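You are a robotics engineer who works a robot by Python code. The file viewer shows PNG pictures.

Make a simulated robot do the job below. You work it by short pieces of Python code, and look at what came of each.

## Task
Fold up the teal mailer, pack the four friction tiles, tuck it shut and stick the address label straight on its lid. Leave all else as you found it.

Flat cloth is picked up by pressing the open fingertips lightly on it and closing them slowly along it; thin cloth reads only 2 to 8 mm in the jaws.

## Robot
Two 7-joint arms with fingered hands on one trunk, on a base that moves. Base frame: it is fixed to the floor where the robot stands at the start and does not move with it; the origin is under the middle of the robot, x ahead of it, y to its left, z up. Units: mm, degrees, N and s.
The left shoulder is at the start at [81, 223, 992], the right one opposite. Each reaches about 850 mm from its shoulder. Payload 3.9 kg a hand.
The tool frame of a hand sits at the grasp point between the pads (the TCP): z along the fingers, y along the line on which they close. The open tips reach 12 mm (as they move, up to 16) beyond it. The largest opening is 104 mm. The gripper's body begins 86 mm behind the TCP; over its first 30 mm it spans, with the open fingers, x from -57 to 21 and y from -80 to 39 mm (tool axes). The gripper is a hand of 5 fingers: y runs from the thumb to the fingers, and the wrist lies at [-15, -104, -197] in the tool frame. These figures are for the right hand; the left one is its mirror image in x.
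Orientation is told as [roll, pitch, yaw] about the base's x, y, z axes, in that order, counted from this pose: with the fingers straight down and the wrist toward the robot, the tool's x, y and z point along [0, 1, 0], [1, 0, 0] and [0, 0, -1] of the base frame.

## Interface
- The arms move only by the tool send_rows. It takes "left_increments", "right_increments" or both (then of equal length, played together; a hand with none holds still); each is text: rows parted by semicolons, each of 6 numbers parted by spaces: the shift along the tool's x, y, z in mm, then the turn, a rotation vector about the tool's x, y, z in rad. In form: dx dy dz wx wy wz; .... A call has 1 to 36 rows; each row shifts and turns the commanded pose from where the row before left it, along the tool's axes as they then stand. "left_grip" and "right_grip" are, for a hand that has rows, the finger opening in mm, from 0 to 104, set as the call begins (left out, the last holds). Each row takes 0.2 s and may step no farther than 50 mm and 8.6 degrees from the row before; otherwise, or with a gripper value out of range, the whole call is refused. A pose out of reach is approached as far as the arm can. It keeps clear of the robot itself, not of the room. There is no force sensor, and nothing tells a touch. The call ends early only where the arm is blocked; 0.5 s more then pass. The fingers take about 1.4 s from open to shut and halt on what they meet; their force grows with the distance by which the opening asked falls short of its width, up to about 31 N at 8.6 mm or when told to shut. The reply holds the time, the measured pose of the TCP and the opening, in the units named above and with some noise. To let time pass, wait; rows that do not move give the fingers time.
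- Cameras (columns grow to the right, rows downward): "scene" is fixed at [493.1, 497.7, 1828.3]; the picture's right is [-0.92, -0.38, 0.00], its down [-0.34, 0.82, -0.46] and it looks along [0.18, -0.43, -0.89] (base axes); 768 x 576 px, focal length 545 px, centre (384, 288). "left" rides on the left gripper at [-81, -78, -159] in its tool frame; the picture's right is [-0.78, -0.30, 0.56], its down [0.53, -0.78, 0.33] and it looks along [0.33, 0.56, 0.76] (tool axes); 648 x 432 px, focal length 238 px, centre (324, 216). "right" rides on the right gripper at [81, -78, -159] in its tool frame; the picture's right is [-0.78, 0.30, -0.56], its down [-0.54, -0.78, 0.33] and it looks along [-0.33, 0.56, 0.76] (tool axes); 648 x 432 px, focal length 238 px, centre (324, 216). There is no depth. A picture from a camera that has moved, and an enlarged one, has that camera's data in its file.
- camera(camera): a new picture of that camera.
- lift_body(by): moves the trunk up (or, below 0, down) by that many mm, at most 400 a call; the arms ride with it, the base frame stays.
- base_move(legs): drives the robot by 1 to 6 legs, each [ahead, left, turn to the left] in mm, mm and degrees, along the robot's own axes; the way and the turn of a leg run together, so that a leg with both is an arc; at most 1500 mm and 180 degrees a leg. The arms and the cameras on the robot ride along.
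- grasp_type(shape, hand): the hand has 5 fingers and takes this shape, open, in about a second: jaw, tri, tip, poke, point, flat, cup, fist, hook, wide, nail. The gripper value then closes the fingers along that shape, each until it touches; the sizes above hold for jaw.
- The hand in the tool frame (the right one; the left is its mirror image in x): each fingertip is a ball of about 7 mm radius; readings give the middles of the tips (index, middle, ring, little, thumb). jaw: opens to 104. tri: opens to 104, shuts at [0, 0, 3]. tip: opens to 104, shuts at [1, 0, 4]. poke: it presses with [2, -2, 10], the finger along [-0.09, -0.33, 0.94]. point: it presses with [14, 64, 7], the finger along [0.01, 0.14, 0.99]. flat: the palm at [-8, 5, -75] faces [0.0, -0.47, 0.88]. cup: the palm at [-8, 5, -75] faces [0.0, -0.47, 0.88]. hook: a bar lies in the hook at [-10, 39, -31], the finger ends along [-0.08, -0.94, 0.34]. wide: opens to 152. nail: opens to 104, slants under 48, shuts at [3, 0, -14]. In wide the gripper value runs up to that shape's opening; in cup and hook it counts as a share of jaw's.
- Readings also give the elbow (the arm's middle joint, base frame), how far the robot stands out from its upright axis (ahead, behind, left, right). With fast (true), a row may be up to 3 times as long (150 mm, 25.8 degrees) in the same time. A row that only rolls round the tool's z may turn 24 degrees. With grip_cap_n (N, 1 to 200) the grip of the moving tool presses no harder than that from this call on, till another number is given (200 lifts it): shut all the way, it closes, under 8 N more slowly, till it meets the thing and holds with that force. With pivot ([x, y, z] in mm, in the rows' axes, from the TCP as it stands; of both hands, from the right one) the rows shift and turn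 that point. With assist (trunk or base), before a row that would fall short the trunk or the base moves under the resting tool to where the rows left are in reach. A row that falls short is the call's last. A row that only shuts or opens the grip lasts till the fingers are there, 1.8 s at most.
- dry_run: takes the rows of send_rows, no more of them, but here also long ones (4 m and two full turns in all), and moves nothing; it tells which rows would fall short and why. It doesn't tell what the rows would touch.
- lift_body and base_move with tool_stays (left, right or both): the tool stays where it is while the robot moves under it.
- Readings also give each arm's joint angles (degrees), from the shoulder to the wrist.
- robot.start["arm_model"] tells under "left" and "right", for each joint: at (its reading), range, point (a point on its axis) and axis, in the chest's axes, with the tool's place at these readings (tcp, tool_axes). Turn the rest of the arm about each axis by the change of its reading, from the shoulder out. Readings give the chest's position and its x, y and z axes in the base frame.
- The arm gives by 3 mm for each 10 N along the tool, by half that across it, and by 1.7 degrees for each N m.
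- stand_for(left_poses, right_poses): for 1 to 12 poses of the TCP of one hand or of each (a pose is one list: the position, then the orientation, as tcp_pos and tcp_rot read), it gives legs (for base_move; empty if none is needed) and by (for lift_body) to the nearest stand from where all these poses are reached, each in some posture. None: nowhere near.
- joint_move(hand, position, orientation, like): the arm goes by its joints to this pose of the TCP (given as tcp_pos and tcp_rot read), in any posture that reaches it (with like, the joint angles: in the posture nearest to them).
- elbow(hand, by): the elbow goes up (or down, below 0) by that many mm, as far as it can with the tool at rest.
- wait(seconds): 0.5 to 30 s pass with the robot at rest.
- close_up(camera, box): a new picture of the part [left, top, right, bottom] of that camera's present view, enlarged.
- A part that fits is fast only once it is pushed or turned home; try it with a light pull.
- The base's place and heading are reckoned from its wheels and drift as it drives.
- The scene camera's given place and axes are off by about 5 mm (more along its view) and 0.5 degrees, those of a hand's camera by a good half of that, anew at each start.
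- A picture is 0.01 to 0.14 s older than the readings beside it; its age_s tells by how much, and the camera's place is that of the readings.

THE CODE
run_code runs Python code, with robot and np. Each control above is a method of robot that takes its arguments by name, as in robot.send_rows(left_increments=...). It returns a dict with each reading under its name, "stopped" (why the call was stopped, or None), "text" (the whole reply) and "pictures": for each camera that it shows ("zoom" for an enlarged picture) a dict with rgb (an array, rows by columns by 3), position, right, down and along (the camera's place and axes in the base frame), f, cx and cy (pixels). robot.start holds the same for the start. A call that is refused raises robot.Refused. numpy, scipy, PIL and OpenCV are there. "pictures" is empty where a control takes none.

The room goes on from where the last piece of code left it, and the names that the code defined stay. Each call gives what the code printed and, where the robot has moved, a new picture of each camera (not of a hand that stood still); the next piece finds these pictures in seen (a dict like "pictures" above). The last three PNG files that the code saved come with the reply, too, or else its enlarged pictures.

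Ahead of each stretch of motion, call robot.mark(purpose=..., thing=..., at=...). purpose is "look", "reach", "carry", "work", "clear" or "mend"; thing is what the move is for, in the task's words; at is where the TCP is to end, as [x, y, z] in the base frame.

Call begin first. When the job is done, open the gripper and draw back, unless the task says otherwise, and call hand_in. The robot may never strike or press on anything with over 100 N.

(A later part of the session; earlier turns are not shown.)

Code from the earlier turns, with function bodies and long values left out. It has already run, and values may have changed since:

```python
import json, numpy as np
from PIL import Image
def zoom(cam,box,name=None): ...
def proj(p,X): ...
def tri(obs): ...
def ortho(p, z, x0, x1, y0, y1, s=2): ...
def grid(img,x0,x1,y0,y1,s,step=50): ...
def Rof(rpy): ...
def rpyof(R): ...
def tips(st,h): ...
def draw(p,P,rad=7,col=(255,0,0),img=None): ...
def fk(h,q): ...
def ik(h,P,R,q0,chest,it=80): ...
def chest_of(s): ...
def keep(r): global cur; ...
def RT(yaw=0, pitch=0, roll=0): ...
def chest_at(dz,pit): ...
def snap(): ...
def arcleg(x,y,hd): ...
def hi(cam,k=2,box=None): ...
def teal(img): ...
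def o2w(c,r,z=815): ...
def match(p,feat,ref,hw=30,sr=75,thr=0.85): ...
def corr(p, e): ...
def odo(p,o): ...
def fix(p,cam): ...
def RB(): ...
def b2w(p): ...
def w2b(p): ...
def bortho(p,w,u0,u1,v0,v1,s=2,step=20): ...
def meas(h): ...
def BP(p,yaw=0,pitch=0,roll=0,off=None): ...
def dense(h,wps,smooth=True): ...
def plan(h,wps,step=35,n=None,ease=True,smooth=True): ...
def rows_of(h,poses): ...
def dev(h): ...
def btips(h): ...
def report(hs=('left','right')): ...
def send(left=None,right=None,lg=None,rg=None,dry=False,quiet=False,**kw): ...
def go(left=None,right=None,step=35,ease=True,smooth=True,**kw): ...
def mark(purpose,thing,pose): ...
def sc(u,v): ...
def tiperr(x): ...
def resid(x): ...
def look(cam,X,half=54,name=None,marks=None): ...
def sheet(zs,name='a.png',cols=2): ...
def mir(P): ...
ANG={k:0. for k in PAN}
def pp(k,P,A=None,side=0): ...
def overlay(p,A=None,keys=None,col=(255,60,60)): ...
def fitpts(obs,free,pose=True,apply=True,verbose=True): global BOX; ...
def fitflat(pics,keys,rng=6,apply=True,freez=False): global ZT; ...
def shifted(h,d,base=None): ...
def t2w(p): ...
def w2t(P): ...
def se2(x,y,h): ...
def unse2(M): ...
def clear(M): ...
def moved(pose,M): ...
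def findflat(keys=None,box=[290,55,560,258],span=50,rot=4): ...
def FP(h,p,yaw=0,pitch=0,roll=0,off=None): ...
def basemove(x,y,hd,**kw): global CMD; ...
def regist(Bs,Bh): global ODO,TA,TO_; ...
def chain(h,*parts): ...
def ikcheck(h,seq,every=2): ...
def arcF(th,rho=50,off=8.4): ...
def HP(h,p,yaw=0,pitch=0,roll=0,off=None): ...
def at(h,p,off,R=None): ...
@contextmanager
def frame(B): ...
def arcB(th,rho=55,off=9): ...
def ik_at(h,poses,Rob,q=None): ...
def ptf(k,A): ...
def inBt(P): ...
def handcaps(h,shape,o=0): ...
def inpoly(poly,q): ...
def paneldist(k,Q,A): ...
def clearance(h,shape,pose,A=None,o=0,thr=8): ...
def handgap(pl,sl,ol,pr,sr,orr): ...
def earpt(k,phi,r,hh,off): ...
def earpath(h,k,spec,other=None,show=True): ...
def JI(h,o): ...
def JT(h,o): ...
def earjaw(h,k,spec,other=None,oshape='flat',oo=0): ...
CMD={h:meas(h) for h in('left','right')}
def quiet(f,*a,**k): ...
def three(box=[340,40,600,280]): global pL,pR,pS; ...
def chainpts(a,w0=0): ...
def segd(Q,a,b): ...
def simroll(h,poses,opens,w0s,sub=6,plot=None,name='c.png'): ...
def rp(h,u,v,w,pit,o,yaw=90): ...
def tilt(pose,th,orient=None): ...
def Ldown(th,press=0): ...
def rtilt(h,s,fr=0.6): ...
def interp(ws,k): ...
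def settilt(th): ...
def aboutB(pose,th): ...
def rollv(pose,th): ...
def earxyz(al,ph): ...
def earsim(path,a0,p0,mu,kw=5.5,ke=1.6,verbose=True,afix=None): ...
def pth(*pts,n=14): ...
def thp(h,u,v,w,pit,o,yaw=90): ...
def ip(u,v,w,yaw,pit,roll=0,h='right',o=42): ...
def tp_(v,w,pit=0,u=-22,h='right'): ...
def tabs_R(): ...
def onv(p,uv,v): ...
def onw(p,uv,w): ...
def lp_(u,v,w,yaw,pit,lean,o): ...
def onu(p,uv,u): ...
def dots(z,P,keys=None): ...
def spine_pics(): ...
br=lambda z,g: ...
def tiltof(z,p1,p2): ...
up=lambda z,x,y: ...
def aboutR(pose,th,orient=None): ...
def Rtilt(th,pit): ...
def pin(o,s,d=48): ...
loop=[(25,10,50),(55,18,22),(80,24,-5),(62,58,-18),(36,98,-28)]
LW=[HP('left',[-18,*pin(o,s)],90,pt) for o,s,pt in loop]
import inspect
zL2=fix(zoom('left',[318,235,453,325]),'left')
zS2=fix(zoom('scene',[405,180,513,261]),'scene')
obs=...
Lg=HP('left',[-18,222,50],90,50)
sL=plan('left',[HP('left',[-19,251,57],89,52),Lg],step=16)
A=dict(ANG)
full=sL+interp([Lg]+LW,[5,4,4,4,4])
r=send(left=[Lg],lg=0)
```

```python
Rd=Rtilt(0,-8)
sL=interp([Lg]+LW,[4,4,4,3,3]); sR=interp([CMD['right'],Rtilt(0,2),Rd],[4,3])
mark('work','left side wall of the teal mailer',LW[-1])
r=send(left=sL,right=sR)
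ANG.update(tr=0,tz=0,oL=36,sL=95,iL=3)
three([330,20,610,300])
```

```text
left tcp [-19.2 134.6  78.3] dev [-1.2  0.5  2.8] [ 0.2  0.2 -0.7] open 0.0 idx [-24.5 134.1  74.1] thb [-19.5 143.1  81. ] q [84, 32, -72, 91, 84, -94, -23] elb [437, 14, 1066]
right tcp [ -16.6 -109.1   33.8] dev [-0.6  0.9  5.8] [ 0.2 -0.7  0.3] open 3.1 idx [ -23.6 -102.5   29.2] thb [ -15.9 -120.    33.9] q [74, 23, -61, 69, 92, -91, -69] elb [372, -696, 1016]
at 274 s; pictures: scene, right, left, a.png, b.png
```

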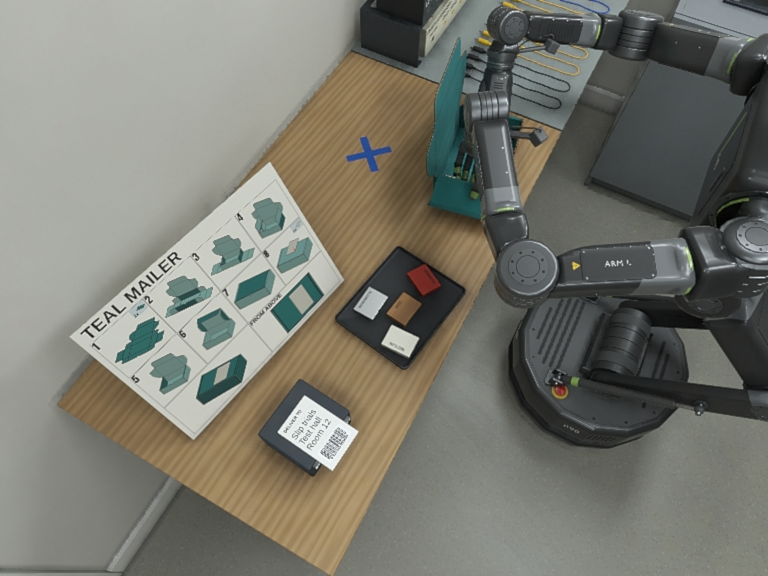

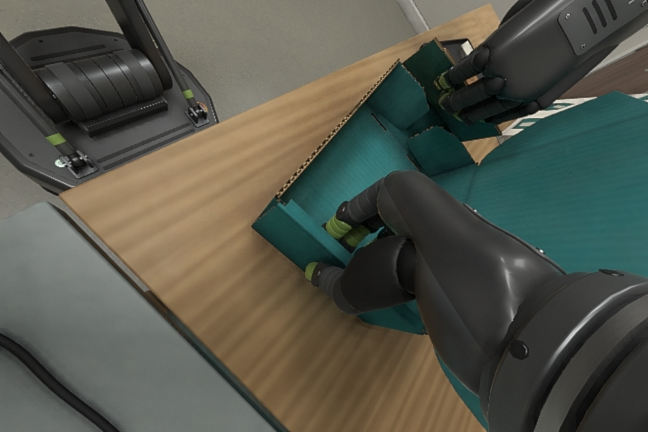

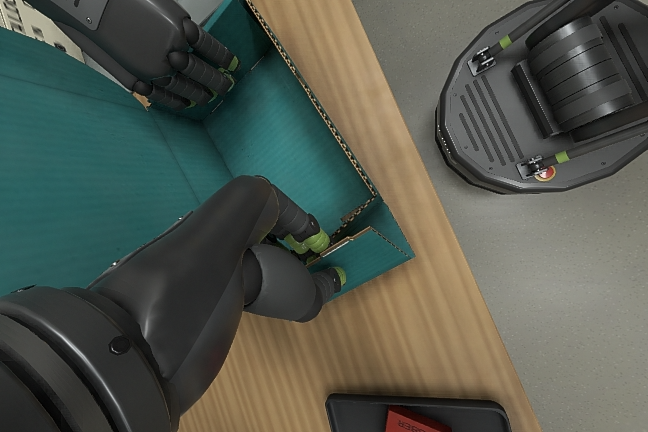

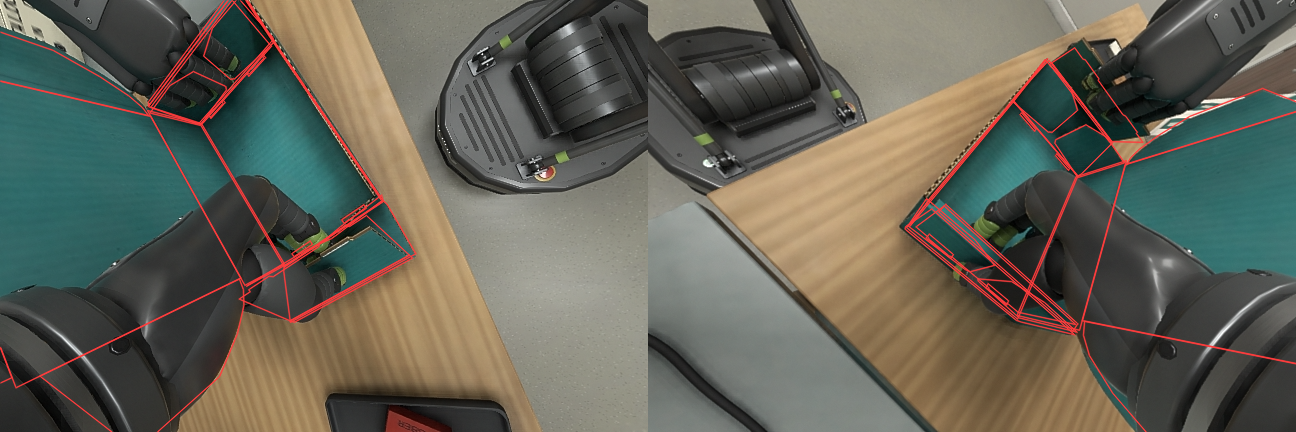

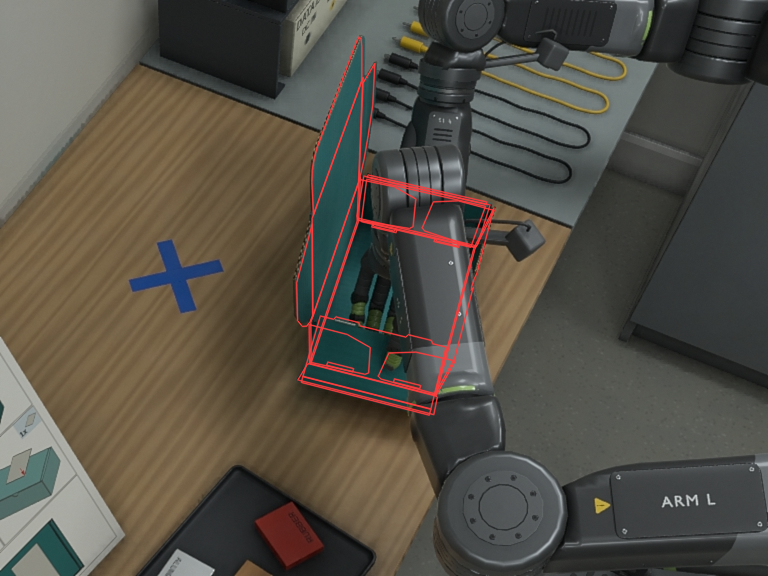

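```python
Ls=rp('left',-24,-199,112,46,42)
wp=[HP('left',[-18,150,91],90,-17),HP('left',[-18,168,127],90,5),HP('left',[-18,194,133],90,28),Ls]
sL=plan('left',wp,n=13)
A=dict(ANG); A.update(oL=37,sL=47,iL=2)
for p in sL: print(w2b(p[0]).round(),clearance('left','jaw',p,A,42,8),handgap(p,'jaw',42,meas('right'),'jaw',3))
r=robot.dry_run(left_increments=rows_of('left',sL)[0]); print(r['text'])
```

```text
[-18. 141.  82.] ['eFL:idx -3', 'eBL:ring 6', 'iL:thb -8'] (146, 'lit', 'palm')
[-18. 148.  89.] ['eFL:idx 7', 'iL:thb -8'] (156, 'lit', 'palm')
[-18. 154.  97.] ['iL:thb -0'] (167, 'ring', 'palm')
[-18. 158. 109.] ['iL:thb 6'] (177, 'mid', 'palm')
[-18. 163. 121.] [] (188, 'mid', 'palm')
[-18. 169. 127.] [] (198, 'mid', 'palm')
[-18. 175. 130.] [] (206, 'mid', 'palm')
[-18. 183. 132.] [] (214, 'mid', 'palm')
[-18. 191. 133.] [] (223, 'mid', 'palm')
[-18. 198. 131.] [] (232, 'mid', 'palm')
[-18. 206. 122.] [] (240, 'mid', 'palm')
[-18. 214. 109.] [] (247, 'mid', 'palm')
[-18. 221.  95.] [] (255, 'mid', 'palm')
every row is in reach
left fingertips at the last pose, as now bent (base frame): [[564.0, -158.0, 915.0], [579.0, -157.0, 916.0], [596.0, -153.0, 918.0], [610.0, -145.0, 927.0], [568.0, -149.0, 908.0]]
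at 274 s; pictures: scene
```

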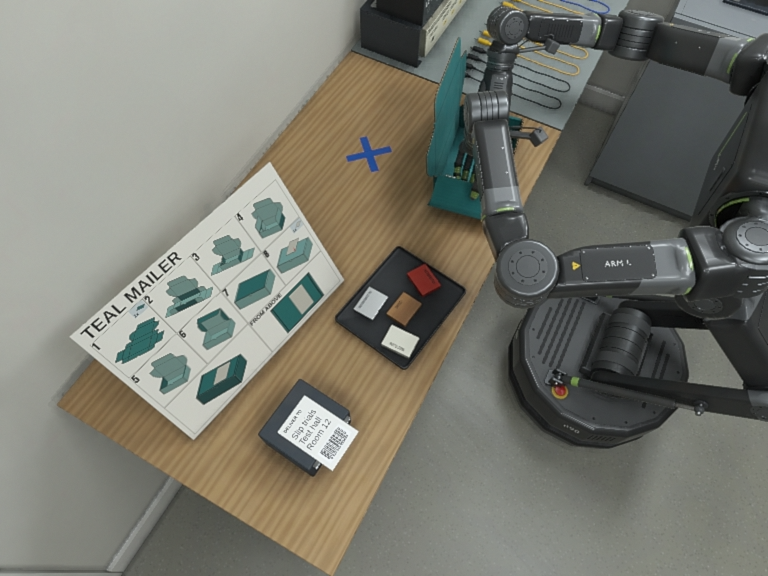

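```python
sL=plan('left',wp,n=11,ease=False)
mark('reach','left side wall of the teal mailer',Ls)
r=send(left=sL,lg=42)
ANG.update(oL=37,sL=47,iL=2)
three([330,20,610,300])
```

```text
left tcp [-18.3 223.   93.7] dev [-0.3  1.6 -0.9] [-0.4 -0.1  0.1] open 40.4 idx [-23.9 201.  111. ] thb [-18.4 240.7  70.8] q [37, 58, -31, 88, 144, -66, -84] elb [274, 146, 968]
at 277 s; pictures: scene, left, a.png, b.png
```

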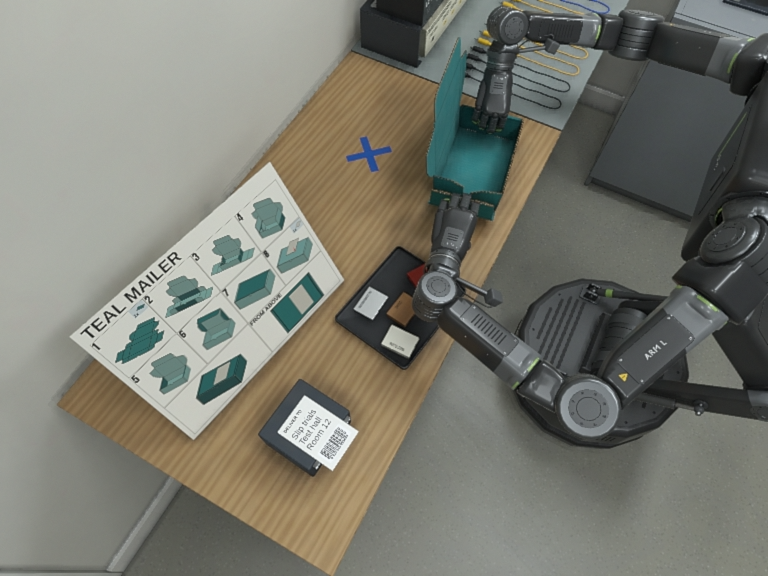

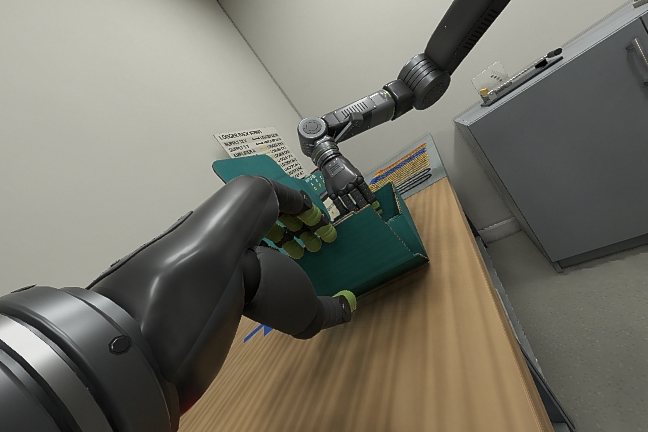

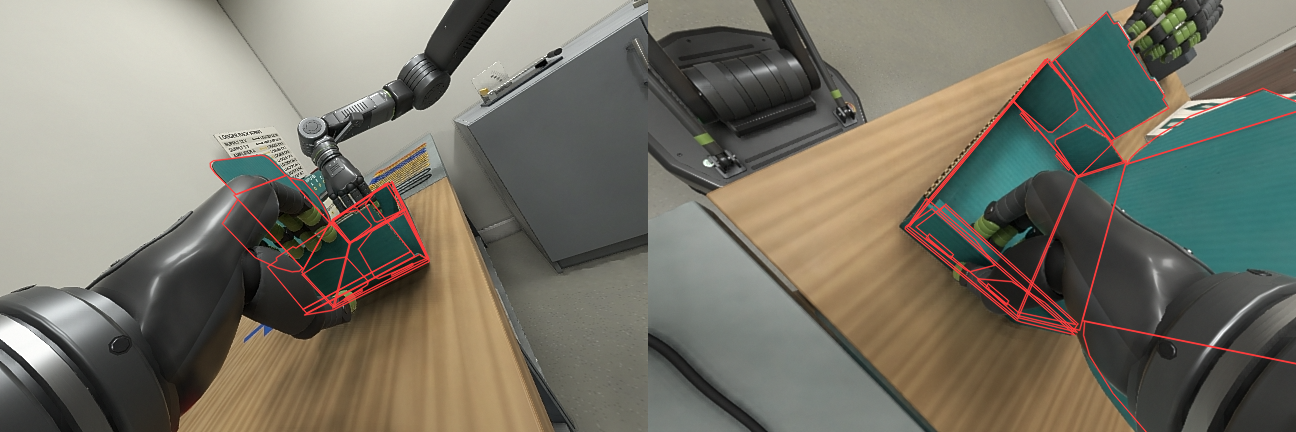

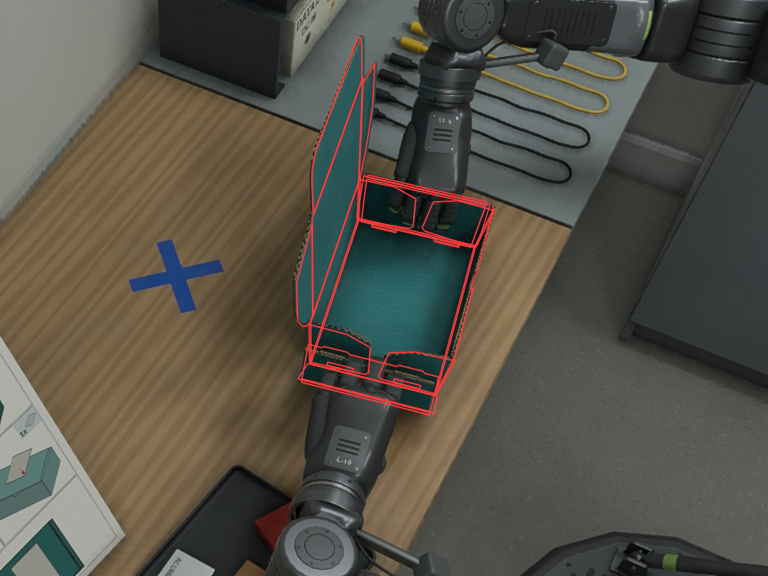

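```python
zR=fix(zoom('right',[330,10,564,166]),'right'); zS=fix(zoom('scene',[425,165,505,225]),'scene')
Image.fromarray(zR['rgb']).save('a.png'); Image.fromarray(overlay(zR)).save('b.png'); Image.fromarray(overlay(zS)).save('c.png')
```

```text
at 277 s; pictures: a.png, b.png, c.png
```

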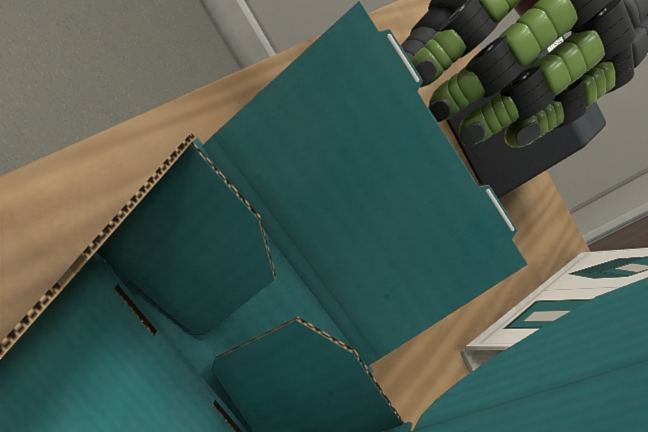

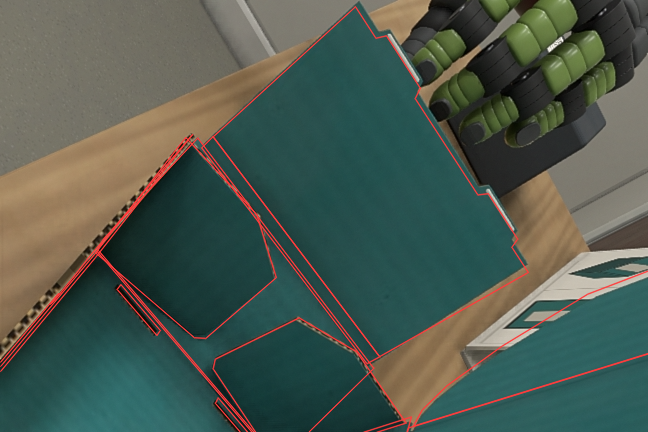

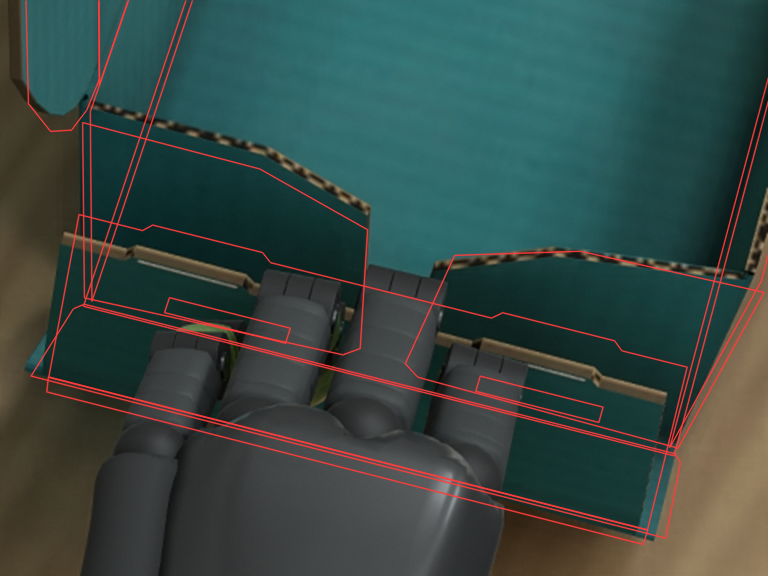

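```python
obs=[(zR,(360,3),'iL',(-66,251.6),1),(zR,(526,265),'iL',(66,251.6),1),(zR,(372,362),'iL',(68.5,186.8),1),(zR,(274,279),'eFL',(-120.5,177),0),(zR,(259,217),'eFL',(-133.5,151.5),0),(zR,(193,137),'F',(-138.3,110),0),(zR,(297,319),'eBL',(120.5,177),0),(zR,(355,353),'eBL',(133.5,151.5),0),
(zS,(64,239),'iL',(66,251.6),0),(zS,(666,397),'iL',(-66,251.6),0),(zS,(369,211),'eBL',(120.5,177),0),(zS,(268,153),'eBL',(133.5,151.5),0),(zS,(86,102),'B',(139,110),0),(zS,(436,266),'eFL',(-120.5,177),0),(zS,(558,251),'eFL',(-133.5,151.5),0),(zS,(752,275),'F',(-138.3,110),0),(zS,(28,369),'oL',(73,180.3),-1),(zS,(654,541),'oL',(-73,180.3),-1)]
fitpts(obs,['oL','sL','F','B','eFL','eBL'],apply=False)
fitpts(obs,['oL','sL','F','B','eFL','eBL','tz'],apply=False)
fitpts(obs[:8],['oL','sL','F','B','eFL','eBL'],pose=False,apply=False)
```

```text
{'oL': np.float64(37.0), 'sL': np.float64(37.9), 'F': np.float64(85.9), 'B': np.float64(84.5), 'eFL': np.float64(81.0), 'eBL': np.float64(88.5)} box [ 602.2 -376.3    3.6] shift [-1.9 -2.7 -1.1] res [-0.5, 1.0, 0.5, 1.4, 3.9, -0.5, 0.8, 0.6, 0.1, 1.1, 0.8, 0.9, 0.5, 0.5, 0.2, 0.7, 0.3, 0.1, 1.2, 1.0, 0.9, 0.7, -0.5, -0.1, 0.8, -1.0, 1.0, 0.5, 1.7, 0.7, 0.5, -0.1, 0.2, 1.0, 1.2, 0.8]
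{'oL': np.float64(37.2), 'sL': np.float64(37.7), 'F': np.float64(85.9), 'B': np.float64(84.4), 'eFL': np.float64(81.1), 'eBL': np.float64(88.5), 'tz': np.float64(-0.2)} box [ 602.1 -376.3    3.6] shift [-2.  -2.6 -1.1] res [-0.5, 1.0, 0.4, 1.4, 3.9, -0.5, 0.6, 0.6, -0.0, 1.2, 0.6, 0.9, 0.4, 0.6, 0.2, 0.8, 0.3, 0.1, 1.2, 1.0, 0.9, 0.7, -0.6, -0.1, 0.7, -0.9, 1.0, 0.6, 1.7, 0.8, 0.5, 0.0, 0.2, 0.9, 1.2, 0.7]
{'oL': np.float64(35.8), 'sL': np.float64(41.9), 'F': np.float64(84.8), 'B': np.float64(84.9), 'eFL': np.float64(84.7), 'eBL': np.float64(90.5)} box [ 604.1 -373.6    4.7] shift [0. 0. 0.] res [-1.9, 0.8, -0.6, 0.2, 3.1, -3.1, 1.0, 0.2, -0.1, 0.2, 0.3, -0.5, -0.0, 0.3, 0.2, -0.4]
at 277 s; pictures: none, as the robot has not moved
```

```python
zR2=fix(zoom('right',[235,160,397,268]),'right'); zS2=fix(zoom('scene',[455,95,535,155]),'scene'); zL=fix(zoom('left',[310,180,472,288]),'left')
sheet([zR2['rgb'],overlay(zR2),zL['rgb'],overlay(zL)]); Image.fromarray(overlay(zS2)).save('b.png')
```

```text
at 277 s; pictures: a.png, b.png
```

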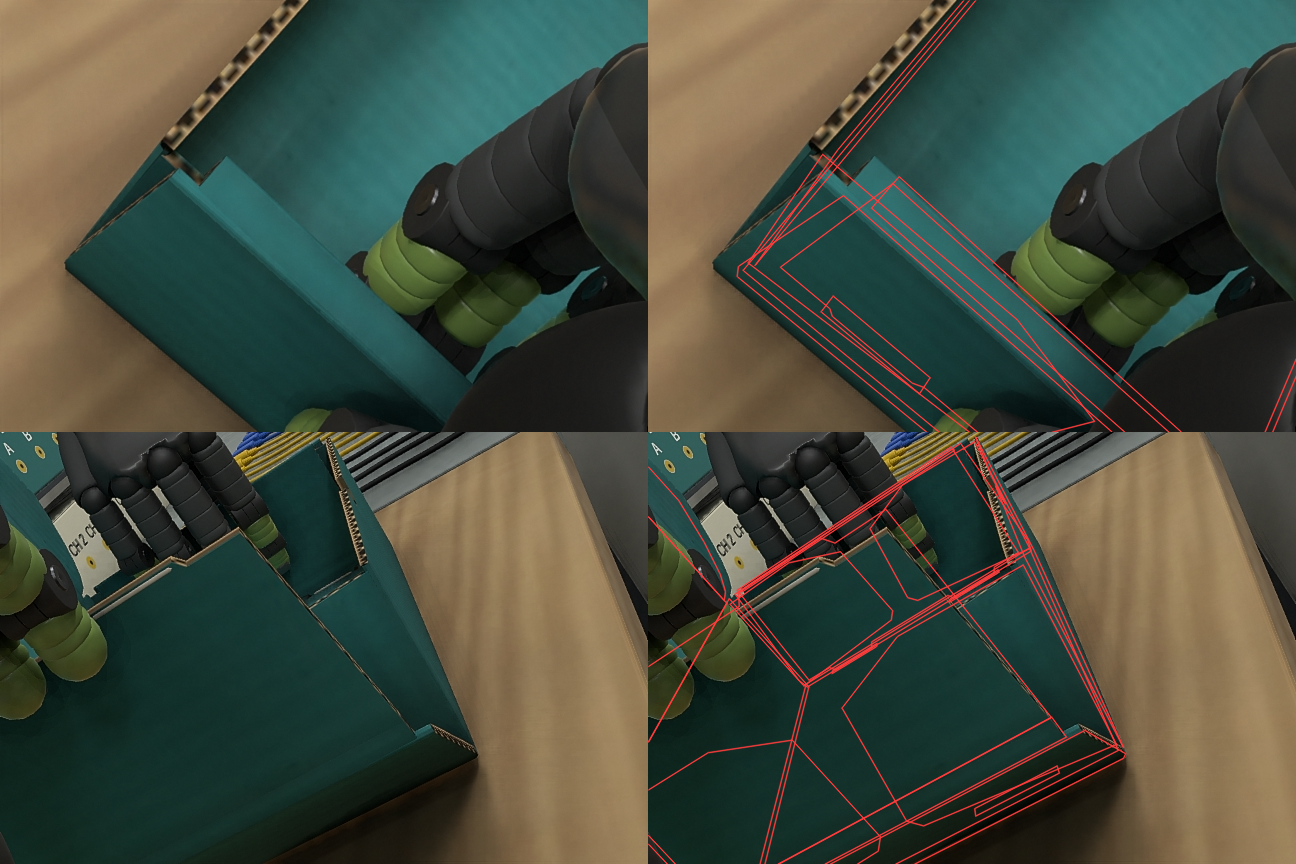

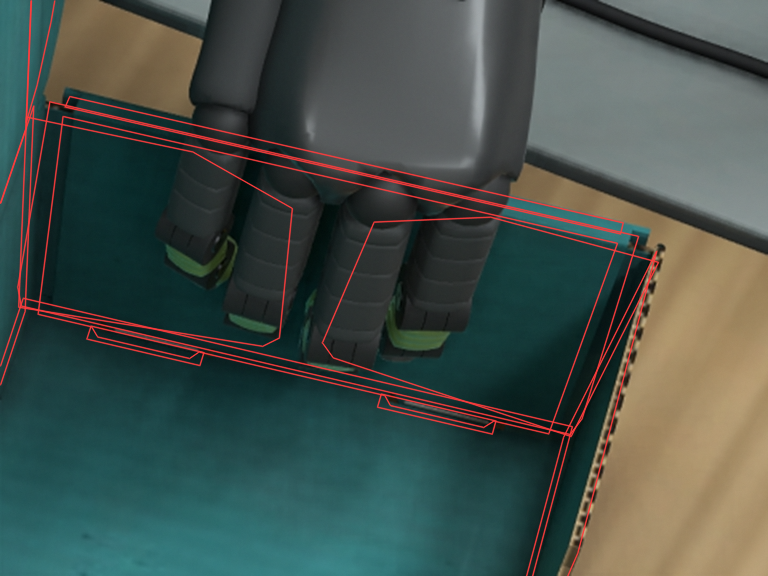

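```python
obs2=obs[:2]+obs[3:]+[(zR2,(65,267),'oR',(-71.3,-113),-1),(zR2,(174,173),'oR',(-73,-180.3),-1),(zR2,(168,142),'F',(-138.3,-110),0),
(zL,(477,324),'oL',(-73,180.3),-1),(zL,(240,100),'iL',(-66,251.6),-1),(zL,(364,134),'F',(-138.3,110),0),(zS2,(661,247),'F',(-138.3,-110),0),(zS2,(649,229),'oR',(-73,-180.3),-1),(zS2,(66,89),'oR',(73,-180.3),-1)]
fitpts(obs2,['oL','sL','F','B','eFL','eBL','oR'],apply=True)
report()
sheet([overlay(zR2),overlay(zR),overlay(zL),overlay(zS)])
```

```text
{'oL': np.float64(35.6), 'sL': np.float64(41.0), 'F': np.float64(86.0), 'B': np.float64(84.3), 'eFL': np.float64(81.6), 'eBL': np.float64(89.1), 'oR': np.float64(89.8)} box [ 602.1 -375.8    3.8] shift [-2.  -2.1 -0.9] res [-1.8, 1.6, -0.9, 1.8, 0.6, 0.6, -0.0, 1.0, 0.8, 0.6, 0.5, 0.3, 0.3, 0.4, 0.8, 0.5, 1.6, 1.1, 1.1, 0.5, -0.4, -0.0, 0.6, -0.4, 1.2, 0.5, 1.8, 0.8, 0.6, 0.2, 0.1, 3.2, 1.1, 2.7, 1.6, 0.1, 0.4, 0.8, 1.7, 0.5, -9.3, -4.8, 0.3, -0.2, -0.8, -1.0, 0.9, 0.8, 1.9, 0.8, 1.0, 0.6]
left tcp [-19.7 224.6  93.7] dev [-0.3  1.6 -0.9] [-0.4 -0.1  0.1] open 40.4 idx [-25.  202.6 111. ] thb [-20.  242.4  70.8] q [37, 58, -31, 88, 144, -66, -84] elb [274, 146, 968]
right tcp [ -12.7 -107.4   33.7] dev [-0.5  0.8  5.7] [ 0.2 -0.7  0.3] open 3.1 idx [ -19.8 -101.    29.1] thb [ -13.9 -119.6   32.9] q [74, 23, -61, 68, 92, -91, -69] elb [370, -701, 1018]
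at 277 s; pictures: a.png
```

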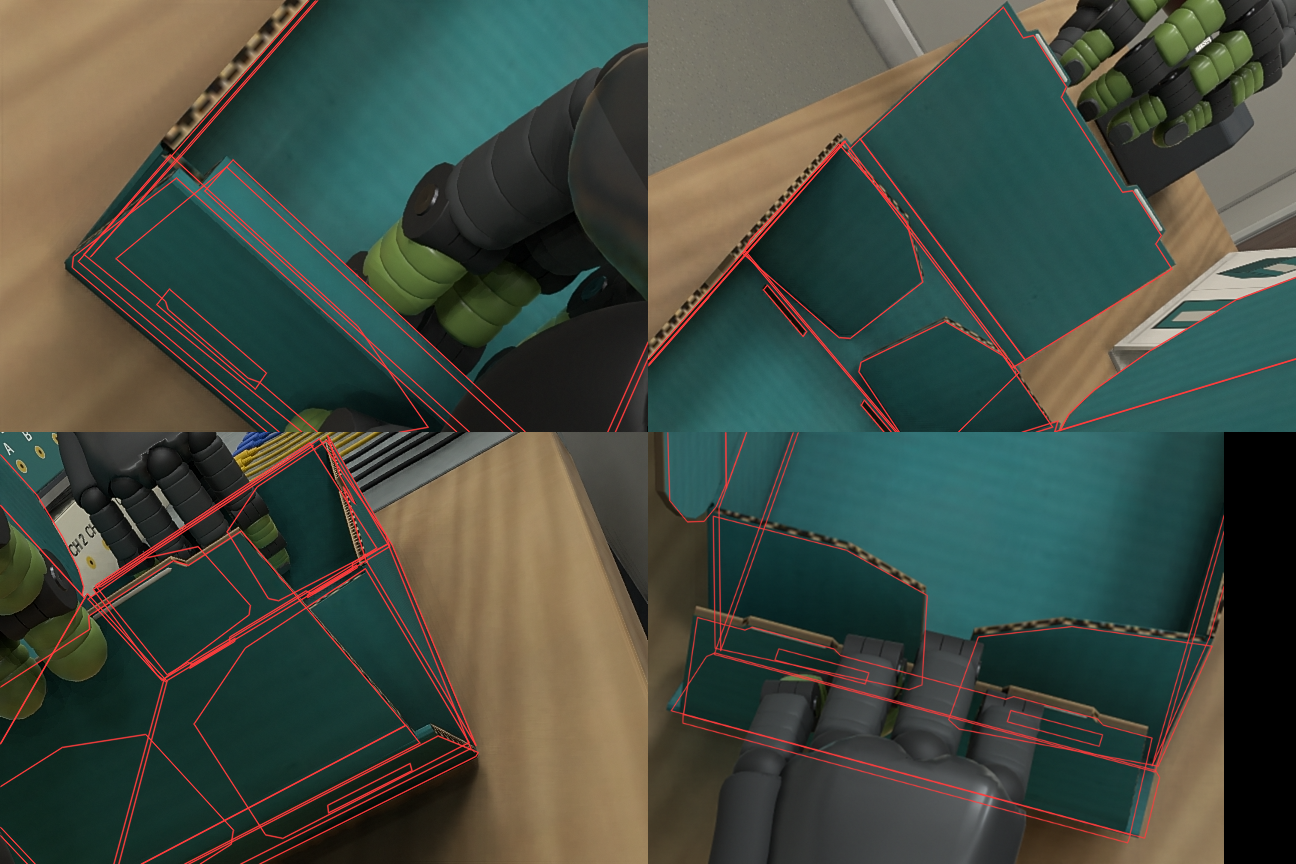

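```python
obs2[20]=(zL,(477,324),'oL',(-71.3,113),-1); obs2.append((zL,(432,295),'oL',(-73,180.3),1))
fitpts(obs2,['oL','sL','F','B','eFL','eBL','oR'],apply=True)
report()
u0=-22
W1=[rp('left',u0-6,-160,102,48,42),rp('left',u0-6,-126,107,52,42),rp('left',u0-6,-99,105,54,42),thp('left',u0,-121.5,59,50,42)]
W2=[thp('left',u0,-122,57,35,42),thp('left',u0,-123.5,54,20,42),tp_(-92.5,50,4,u0,'left'),tp_(-93,43,4,u0,'left'),tp_(-95,39,4,u0,'left')]
for p in W1+W2: print(w2b(p[0]).round(1), w2b(p[0]+p[1]@JI('left',42)).round(), w2b(p[0]+p[1]@JT('left',41)).round(), handgap(p,'jaw',42,meas('right'),'jaw',3))
```

```text
{'oL': np.float64(37.1), 'sL': np.float64(37.8), 'F': np.float64(85.7), 'B': np.float64(84.6), 'eFL': np.float64(81.3), 'eBL': np.float64(88.8), 'oR': np.float64(90.0)} box [ 602.5 -376.     3.7] shift [ 0.3 -0.3 -0.1] res [-0.4, 0.9, 0.6, 1.2, 0.9, 0.4, 0.2, 1.0, 0.8, 0.8, 0.4, 0.6, 0.2, 0.7, 0.2, 0.3, 1.1, 1.0, 0.9, 0.7, -0.6, -0.0, 0.6, -0.7, 1.1, 0.4, 1.7, 0.6, 0.6, -0.0, 0.1, 1.2, 1.1, 0.8, 1.6, 0.4, 0.6, 0.9, 1.5, 0.5, -0.7, 0.2, -0.7, -0.4, -0.9, -1.0, 1.0, 0.7, 1.7, 0.7, 0.9, 0.4, -1.4, -1.8]
left tcp [-20.2 224.9  93.7] dev [-0.3  1.6 -0.9] [-0.4 -0.1  0.1] open 40.4 idx [-25.5 202.8 111. ] thb [-20.6 242.7  70.8] q [37, 58, -31, 88, 144, -66, -84] elb [274, 146, 968]
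right tcp [ -12.9 -107.2   33.7] dev [-0.5  0.8  5.7] [ 0.2 -0.7  0.3] open 3.1 idx [ -20.  -100.7   29.1] thb [ -14.  -119.3   32.9] q [74, 23, -61, 68, 92, -91, -69] elb [370, -701, 1018]
[-22.  181.7  83.9] [-28. 160. 102.] [-22. 199.  61.] (213, 'mid', 'palm')
[-22.  146.4  87.4] [-28. 126. 107.] [-22. 162.  63.] (179, 'mid', 'palm')
[-22.  118.7  84.7] [-28.  99. 105.] [-22. 133.  60.] (152, 'mid', 'palm')
[-22.  105.5  82.8] [-28.  84. 102.] [-22. 121.  59.] (138, 'mid', 'palm')
[-22.  100.4  75.8] [-28.  75.  89.] [-22. 122.  57.] (128, 'mid', 'palm')
[-22.   97.7  66.6] [-28.  70.  72.] [-22. 123.  54.] (124, 'ring', 'lit')
[-22.   92.5  50. ] [-28.  64.  48.] [-22. 121.  45.] (110, 'ring', 'lit')
[-22.  93.  43.] [-28.  65.  41.] [-22. 121.  38.] (110, 'ring', 'lit')
[-22.  95.  39.] [-28.  67.  37.] [-22. 123.  34.] (112, 'lit', 'lit')
at 277 s; pictures: none, as the robot has not moved
```

```python
src=inspect.getsource(simroll).replace("def simroll(h,poses,opens,w0s,sub=6,plot=None,name='c.png'):","def simroll2(h,poses,opens,w0s,a0,am0,sub=6,plot=None,name='c.png'):").replace("a=np.zeros(3); amax=np.zeros(3);","a=np.array(a0,float); amax=np.array(am0,float);")
exec(src)
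s1=interp([CMD['left']]+W1,[3,3,2,2]); s2=interp([W1[-1]]+W2,[2,2,3,1,1])
out=simroll2('left',s1+s2,[41]*len(s1+s2),[0]*len(s1+s2),[37,38,0],[80,82,0],plot=[0,2,4,5,6,7,8,9,11,13,16,18])
r=robot.dry_run(left_increments=rows_of('left',s1+s2)[0]); print(r['text'])
```

```text
0 o 41 [38. 39.  1.] 78 {'idx': 0.0} tip [-181.  116.]
1 o 41 [43. 41.  3.] 87 {'idx': 0.2} tip [-167.  121.]
2 o 41 [48. 44.  5.] 97 {'idx': 0.2, 'mid': 0.2} tip [-150.  125.]
3 o 41 [52. 46.  7.] 106 {'idx': 0.3, 'mid': 0.3} tip [-135.  126.]
4 o 41 [56. 49. 10.] 115 {'idx': 0.4, 'mid': 0.4} tip [-121.  125.]
5 o 41 [59. 52. 12.] 124 {'idx': 0.5, 'mid': 0.5} tip [-108.  121.]
6 o 41 [67. 52. 13.] 132 {'idx': 0.5, 'mid': 0.5, 'thb': 0.4} tip [-90. 119.]
7 o 41 [78. 49. 10.] 137 {'idx': 0.4, 'mid': 0.4, 'thb': 1.2} tip [-74. 119.]
8 o 41 [85. 48.  8.] 140 {'idx': 0.4, 'mid': 0.4, 'thb': 1.6} tip [-63. 116.]
9 o 41 [89. 47.  7.] 143 {'idx': 0.4, 'mid': 0.4, 'thb': 1.8} tip [-56. 114.]
10 o 41 [89. 53. 12.] 154 {'idx': 0.6, 'mid': 0.6, 'thb': 1.4} tip [-48. 102.]
11 o 41 [88. 59. 18.] 165 {'idx': 0.8, 'mid': 0.8, 'thb': 1.2} tip [-44.  89.]
12 o 41 [87. 63. 27.] 177 {'idx': 1.0, 'mid': 1.0, 'thb': 1.3} tip [-43.  75.]
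13 o 41 [87. 66. 36.] 189 {'idx': 1.1, 'mid': 1.1, 'thb': 1.7} tip [-44.  61.]
14 o 41 [87. 69. 42.] 199 {'idx': 1.1, 'mid': 1.1, 'thb': 2.1} tip [-46.  50.]
15 o 41 [89. 71. 48.] 208 {'idx': 1.2, 'mid': 1.2, 'thb': 2.6} tip [-49.  40.]
16 o 41 [89. 73. 54.] 216 {'idx': 1.2, 'mid': 1.2, 'thb': 3.1} tip [-53.  31.]
17 o 41 [88. 75. 59.] 222 {'idx': 1.1, 'mid': 1.1, 'thb': 3.7} tip [-59.  26.]
18 o 41 [84. 76. 63.] 223 {'idx': 1.1, 'mid': 1.1, 'thb': 3.7} tip [-64.  24.]
every row is in reach
left fingertips at the last pose, as now bent (base frame): [[570.0, -311.0, 858.0], [587.0, -310.0, 858.0], [604.0, -309.0, 862.0], [619.0, -308.0, 874.0], [573.0, -253.0, 855.0]]
at 277 s; pictures: scene, c.png
```

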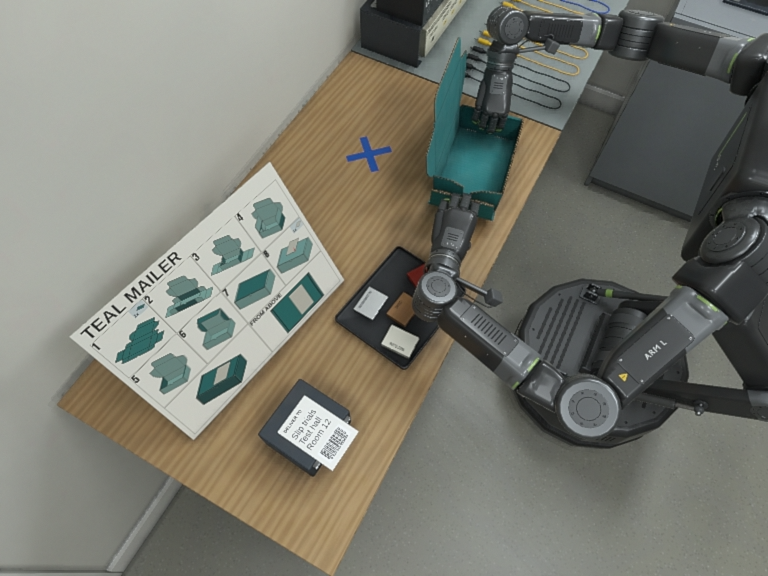

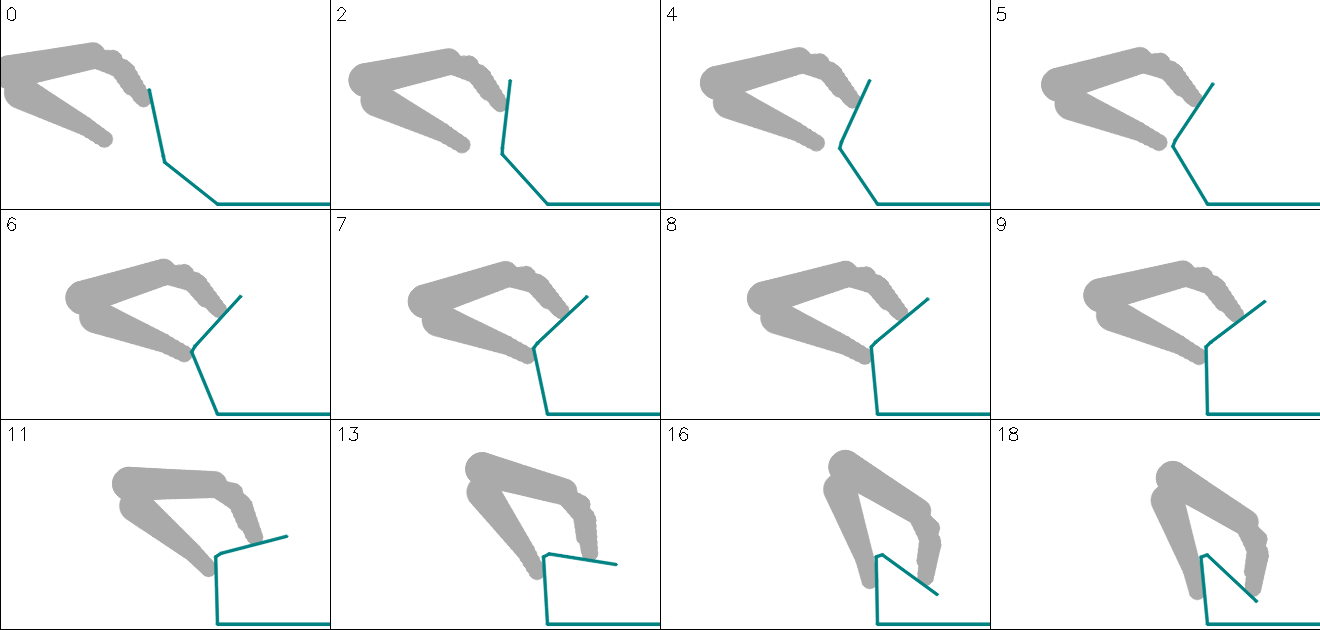

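```python
mark('work','left side wall of the teal mailer',W2[2])
r=send(left=(s1+s2)[:17])
ANG.update(oL=89,sL=90,iL=37)
three([330,20,610,300])
zR=fix(zoom('right',[330,10,564,166]),'right'); Image.fromarray(zR['rgb']).save('c.png')
```

```text
left tcp [-21.9  92.1  52.1] dev [ 0.1 -0.4  2.1] [-0.1 -0.   0.1] open 41.2 idx [-27.6  64.2  50.1] thb [-22.1 120.7  47.1] q [73, 43, -68, 96, 97, -63, -35] elb [396, 69, 1026]
at 281 s; pictures: scene, left, a.png, b.png, c.png
```

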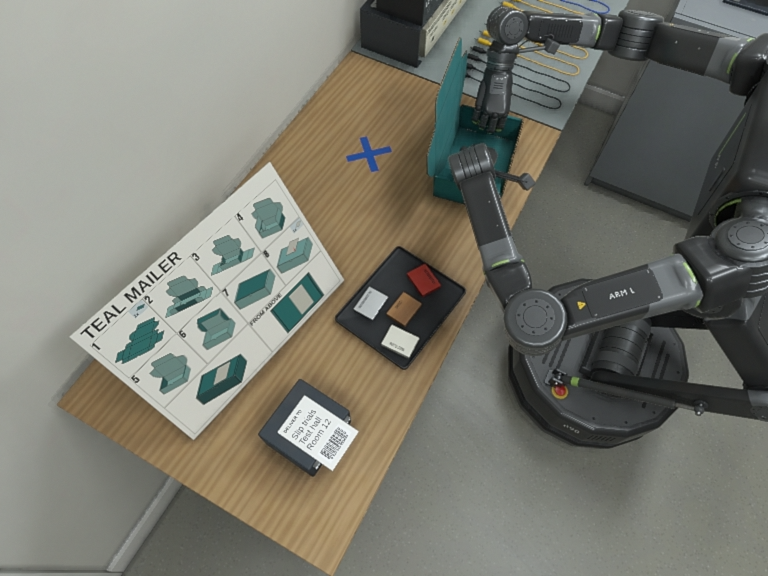

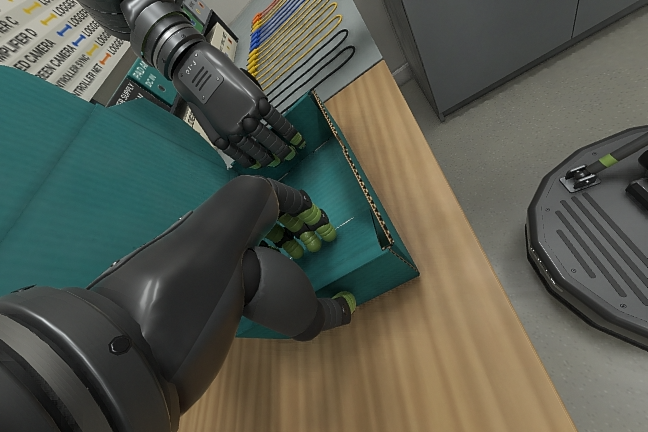

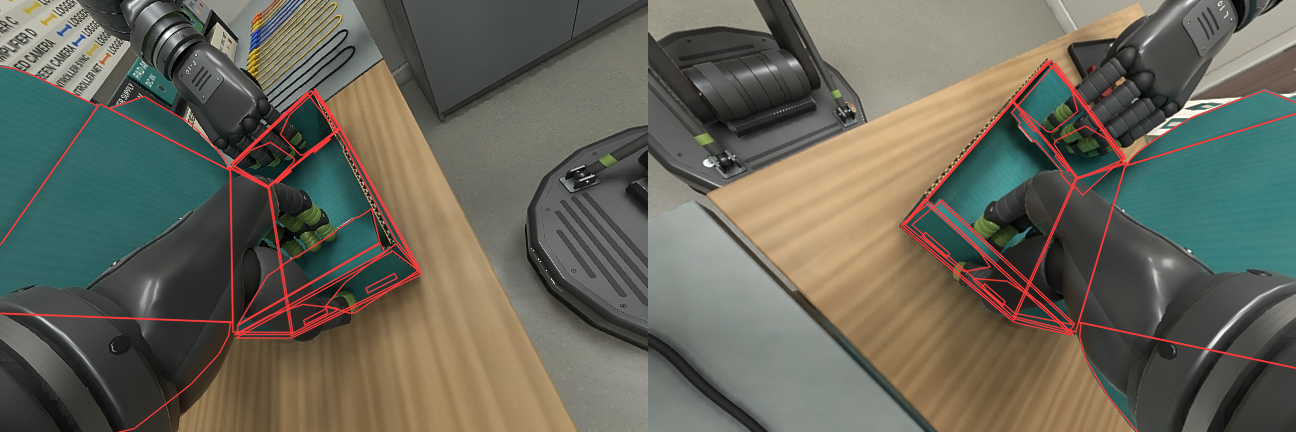

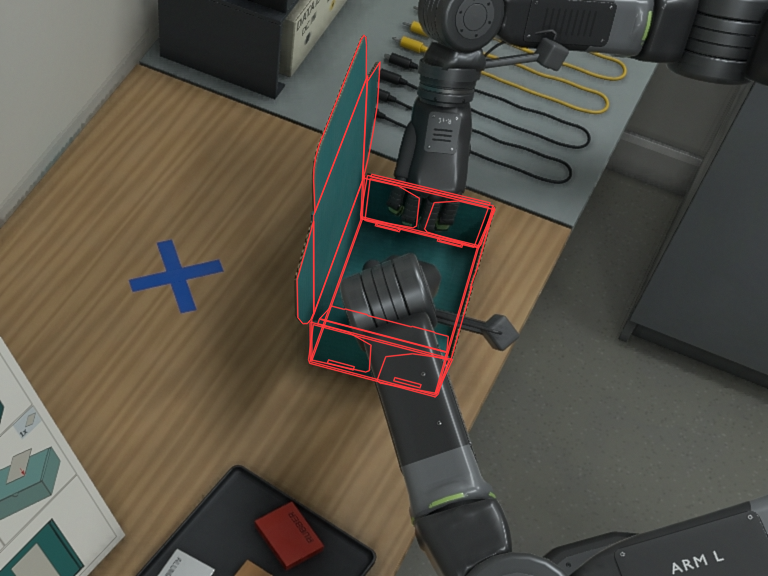

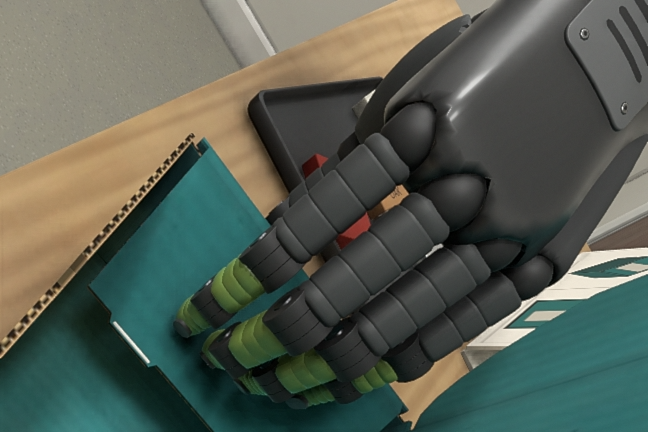

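```python
zL=fix(zoom('left',[330,205,438,277]),'left'); zL2=fix(zoom('left',[340,225,448,297]),'left'); sheet([zL2['rgb'],overlay(zL2,keys=['eFL','oL','sL','iL'])])
```

```text
at 281 s; pictures: a.png
```

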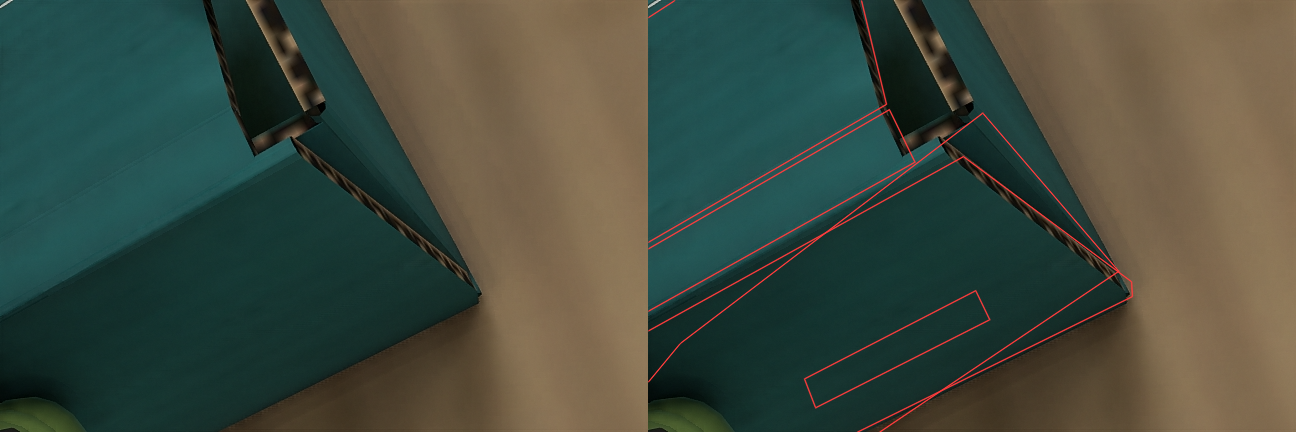

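```python
L3=tp_(-102,32,2,u0,'left'); L4=tp_(-109,28,-2,u0,'left')
mark('work','left inner wall of the teal mailer',L4)
send(left=(s1+s2)[17:],quiet=True)
send(left=interp([CMD['left'],L3],[3]),lg=28)
ANG.update(oL=88,sL=90,iL=70)
zR=fix(zoom('right',[330,50,510,170]),'right'); zL2=fix(zoom('left',[320,195,455,285]),'left'); sheet([zR['rgb'],overlay(zR),zL2['rgb'],overlay(zL2)])
```

```text
left tcp [-21.6 102.2  32.8] dev [0.4 0.2 0.8] [-0.4  0.1 -0.1] open 36.3 idx [-28.3  75.9  30.8] thb [-22.7 122.1  29.9] q [72, 43, -69, 95, 96, -63, -36] elb [390, 70, 1020]
at 284 s; pictures: scene, left, a.png
```

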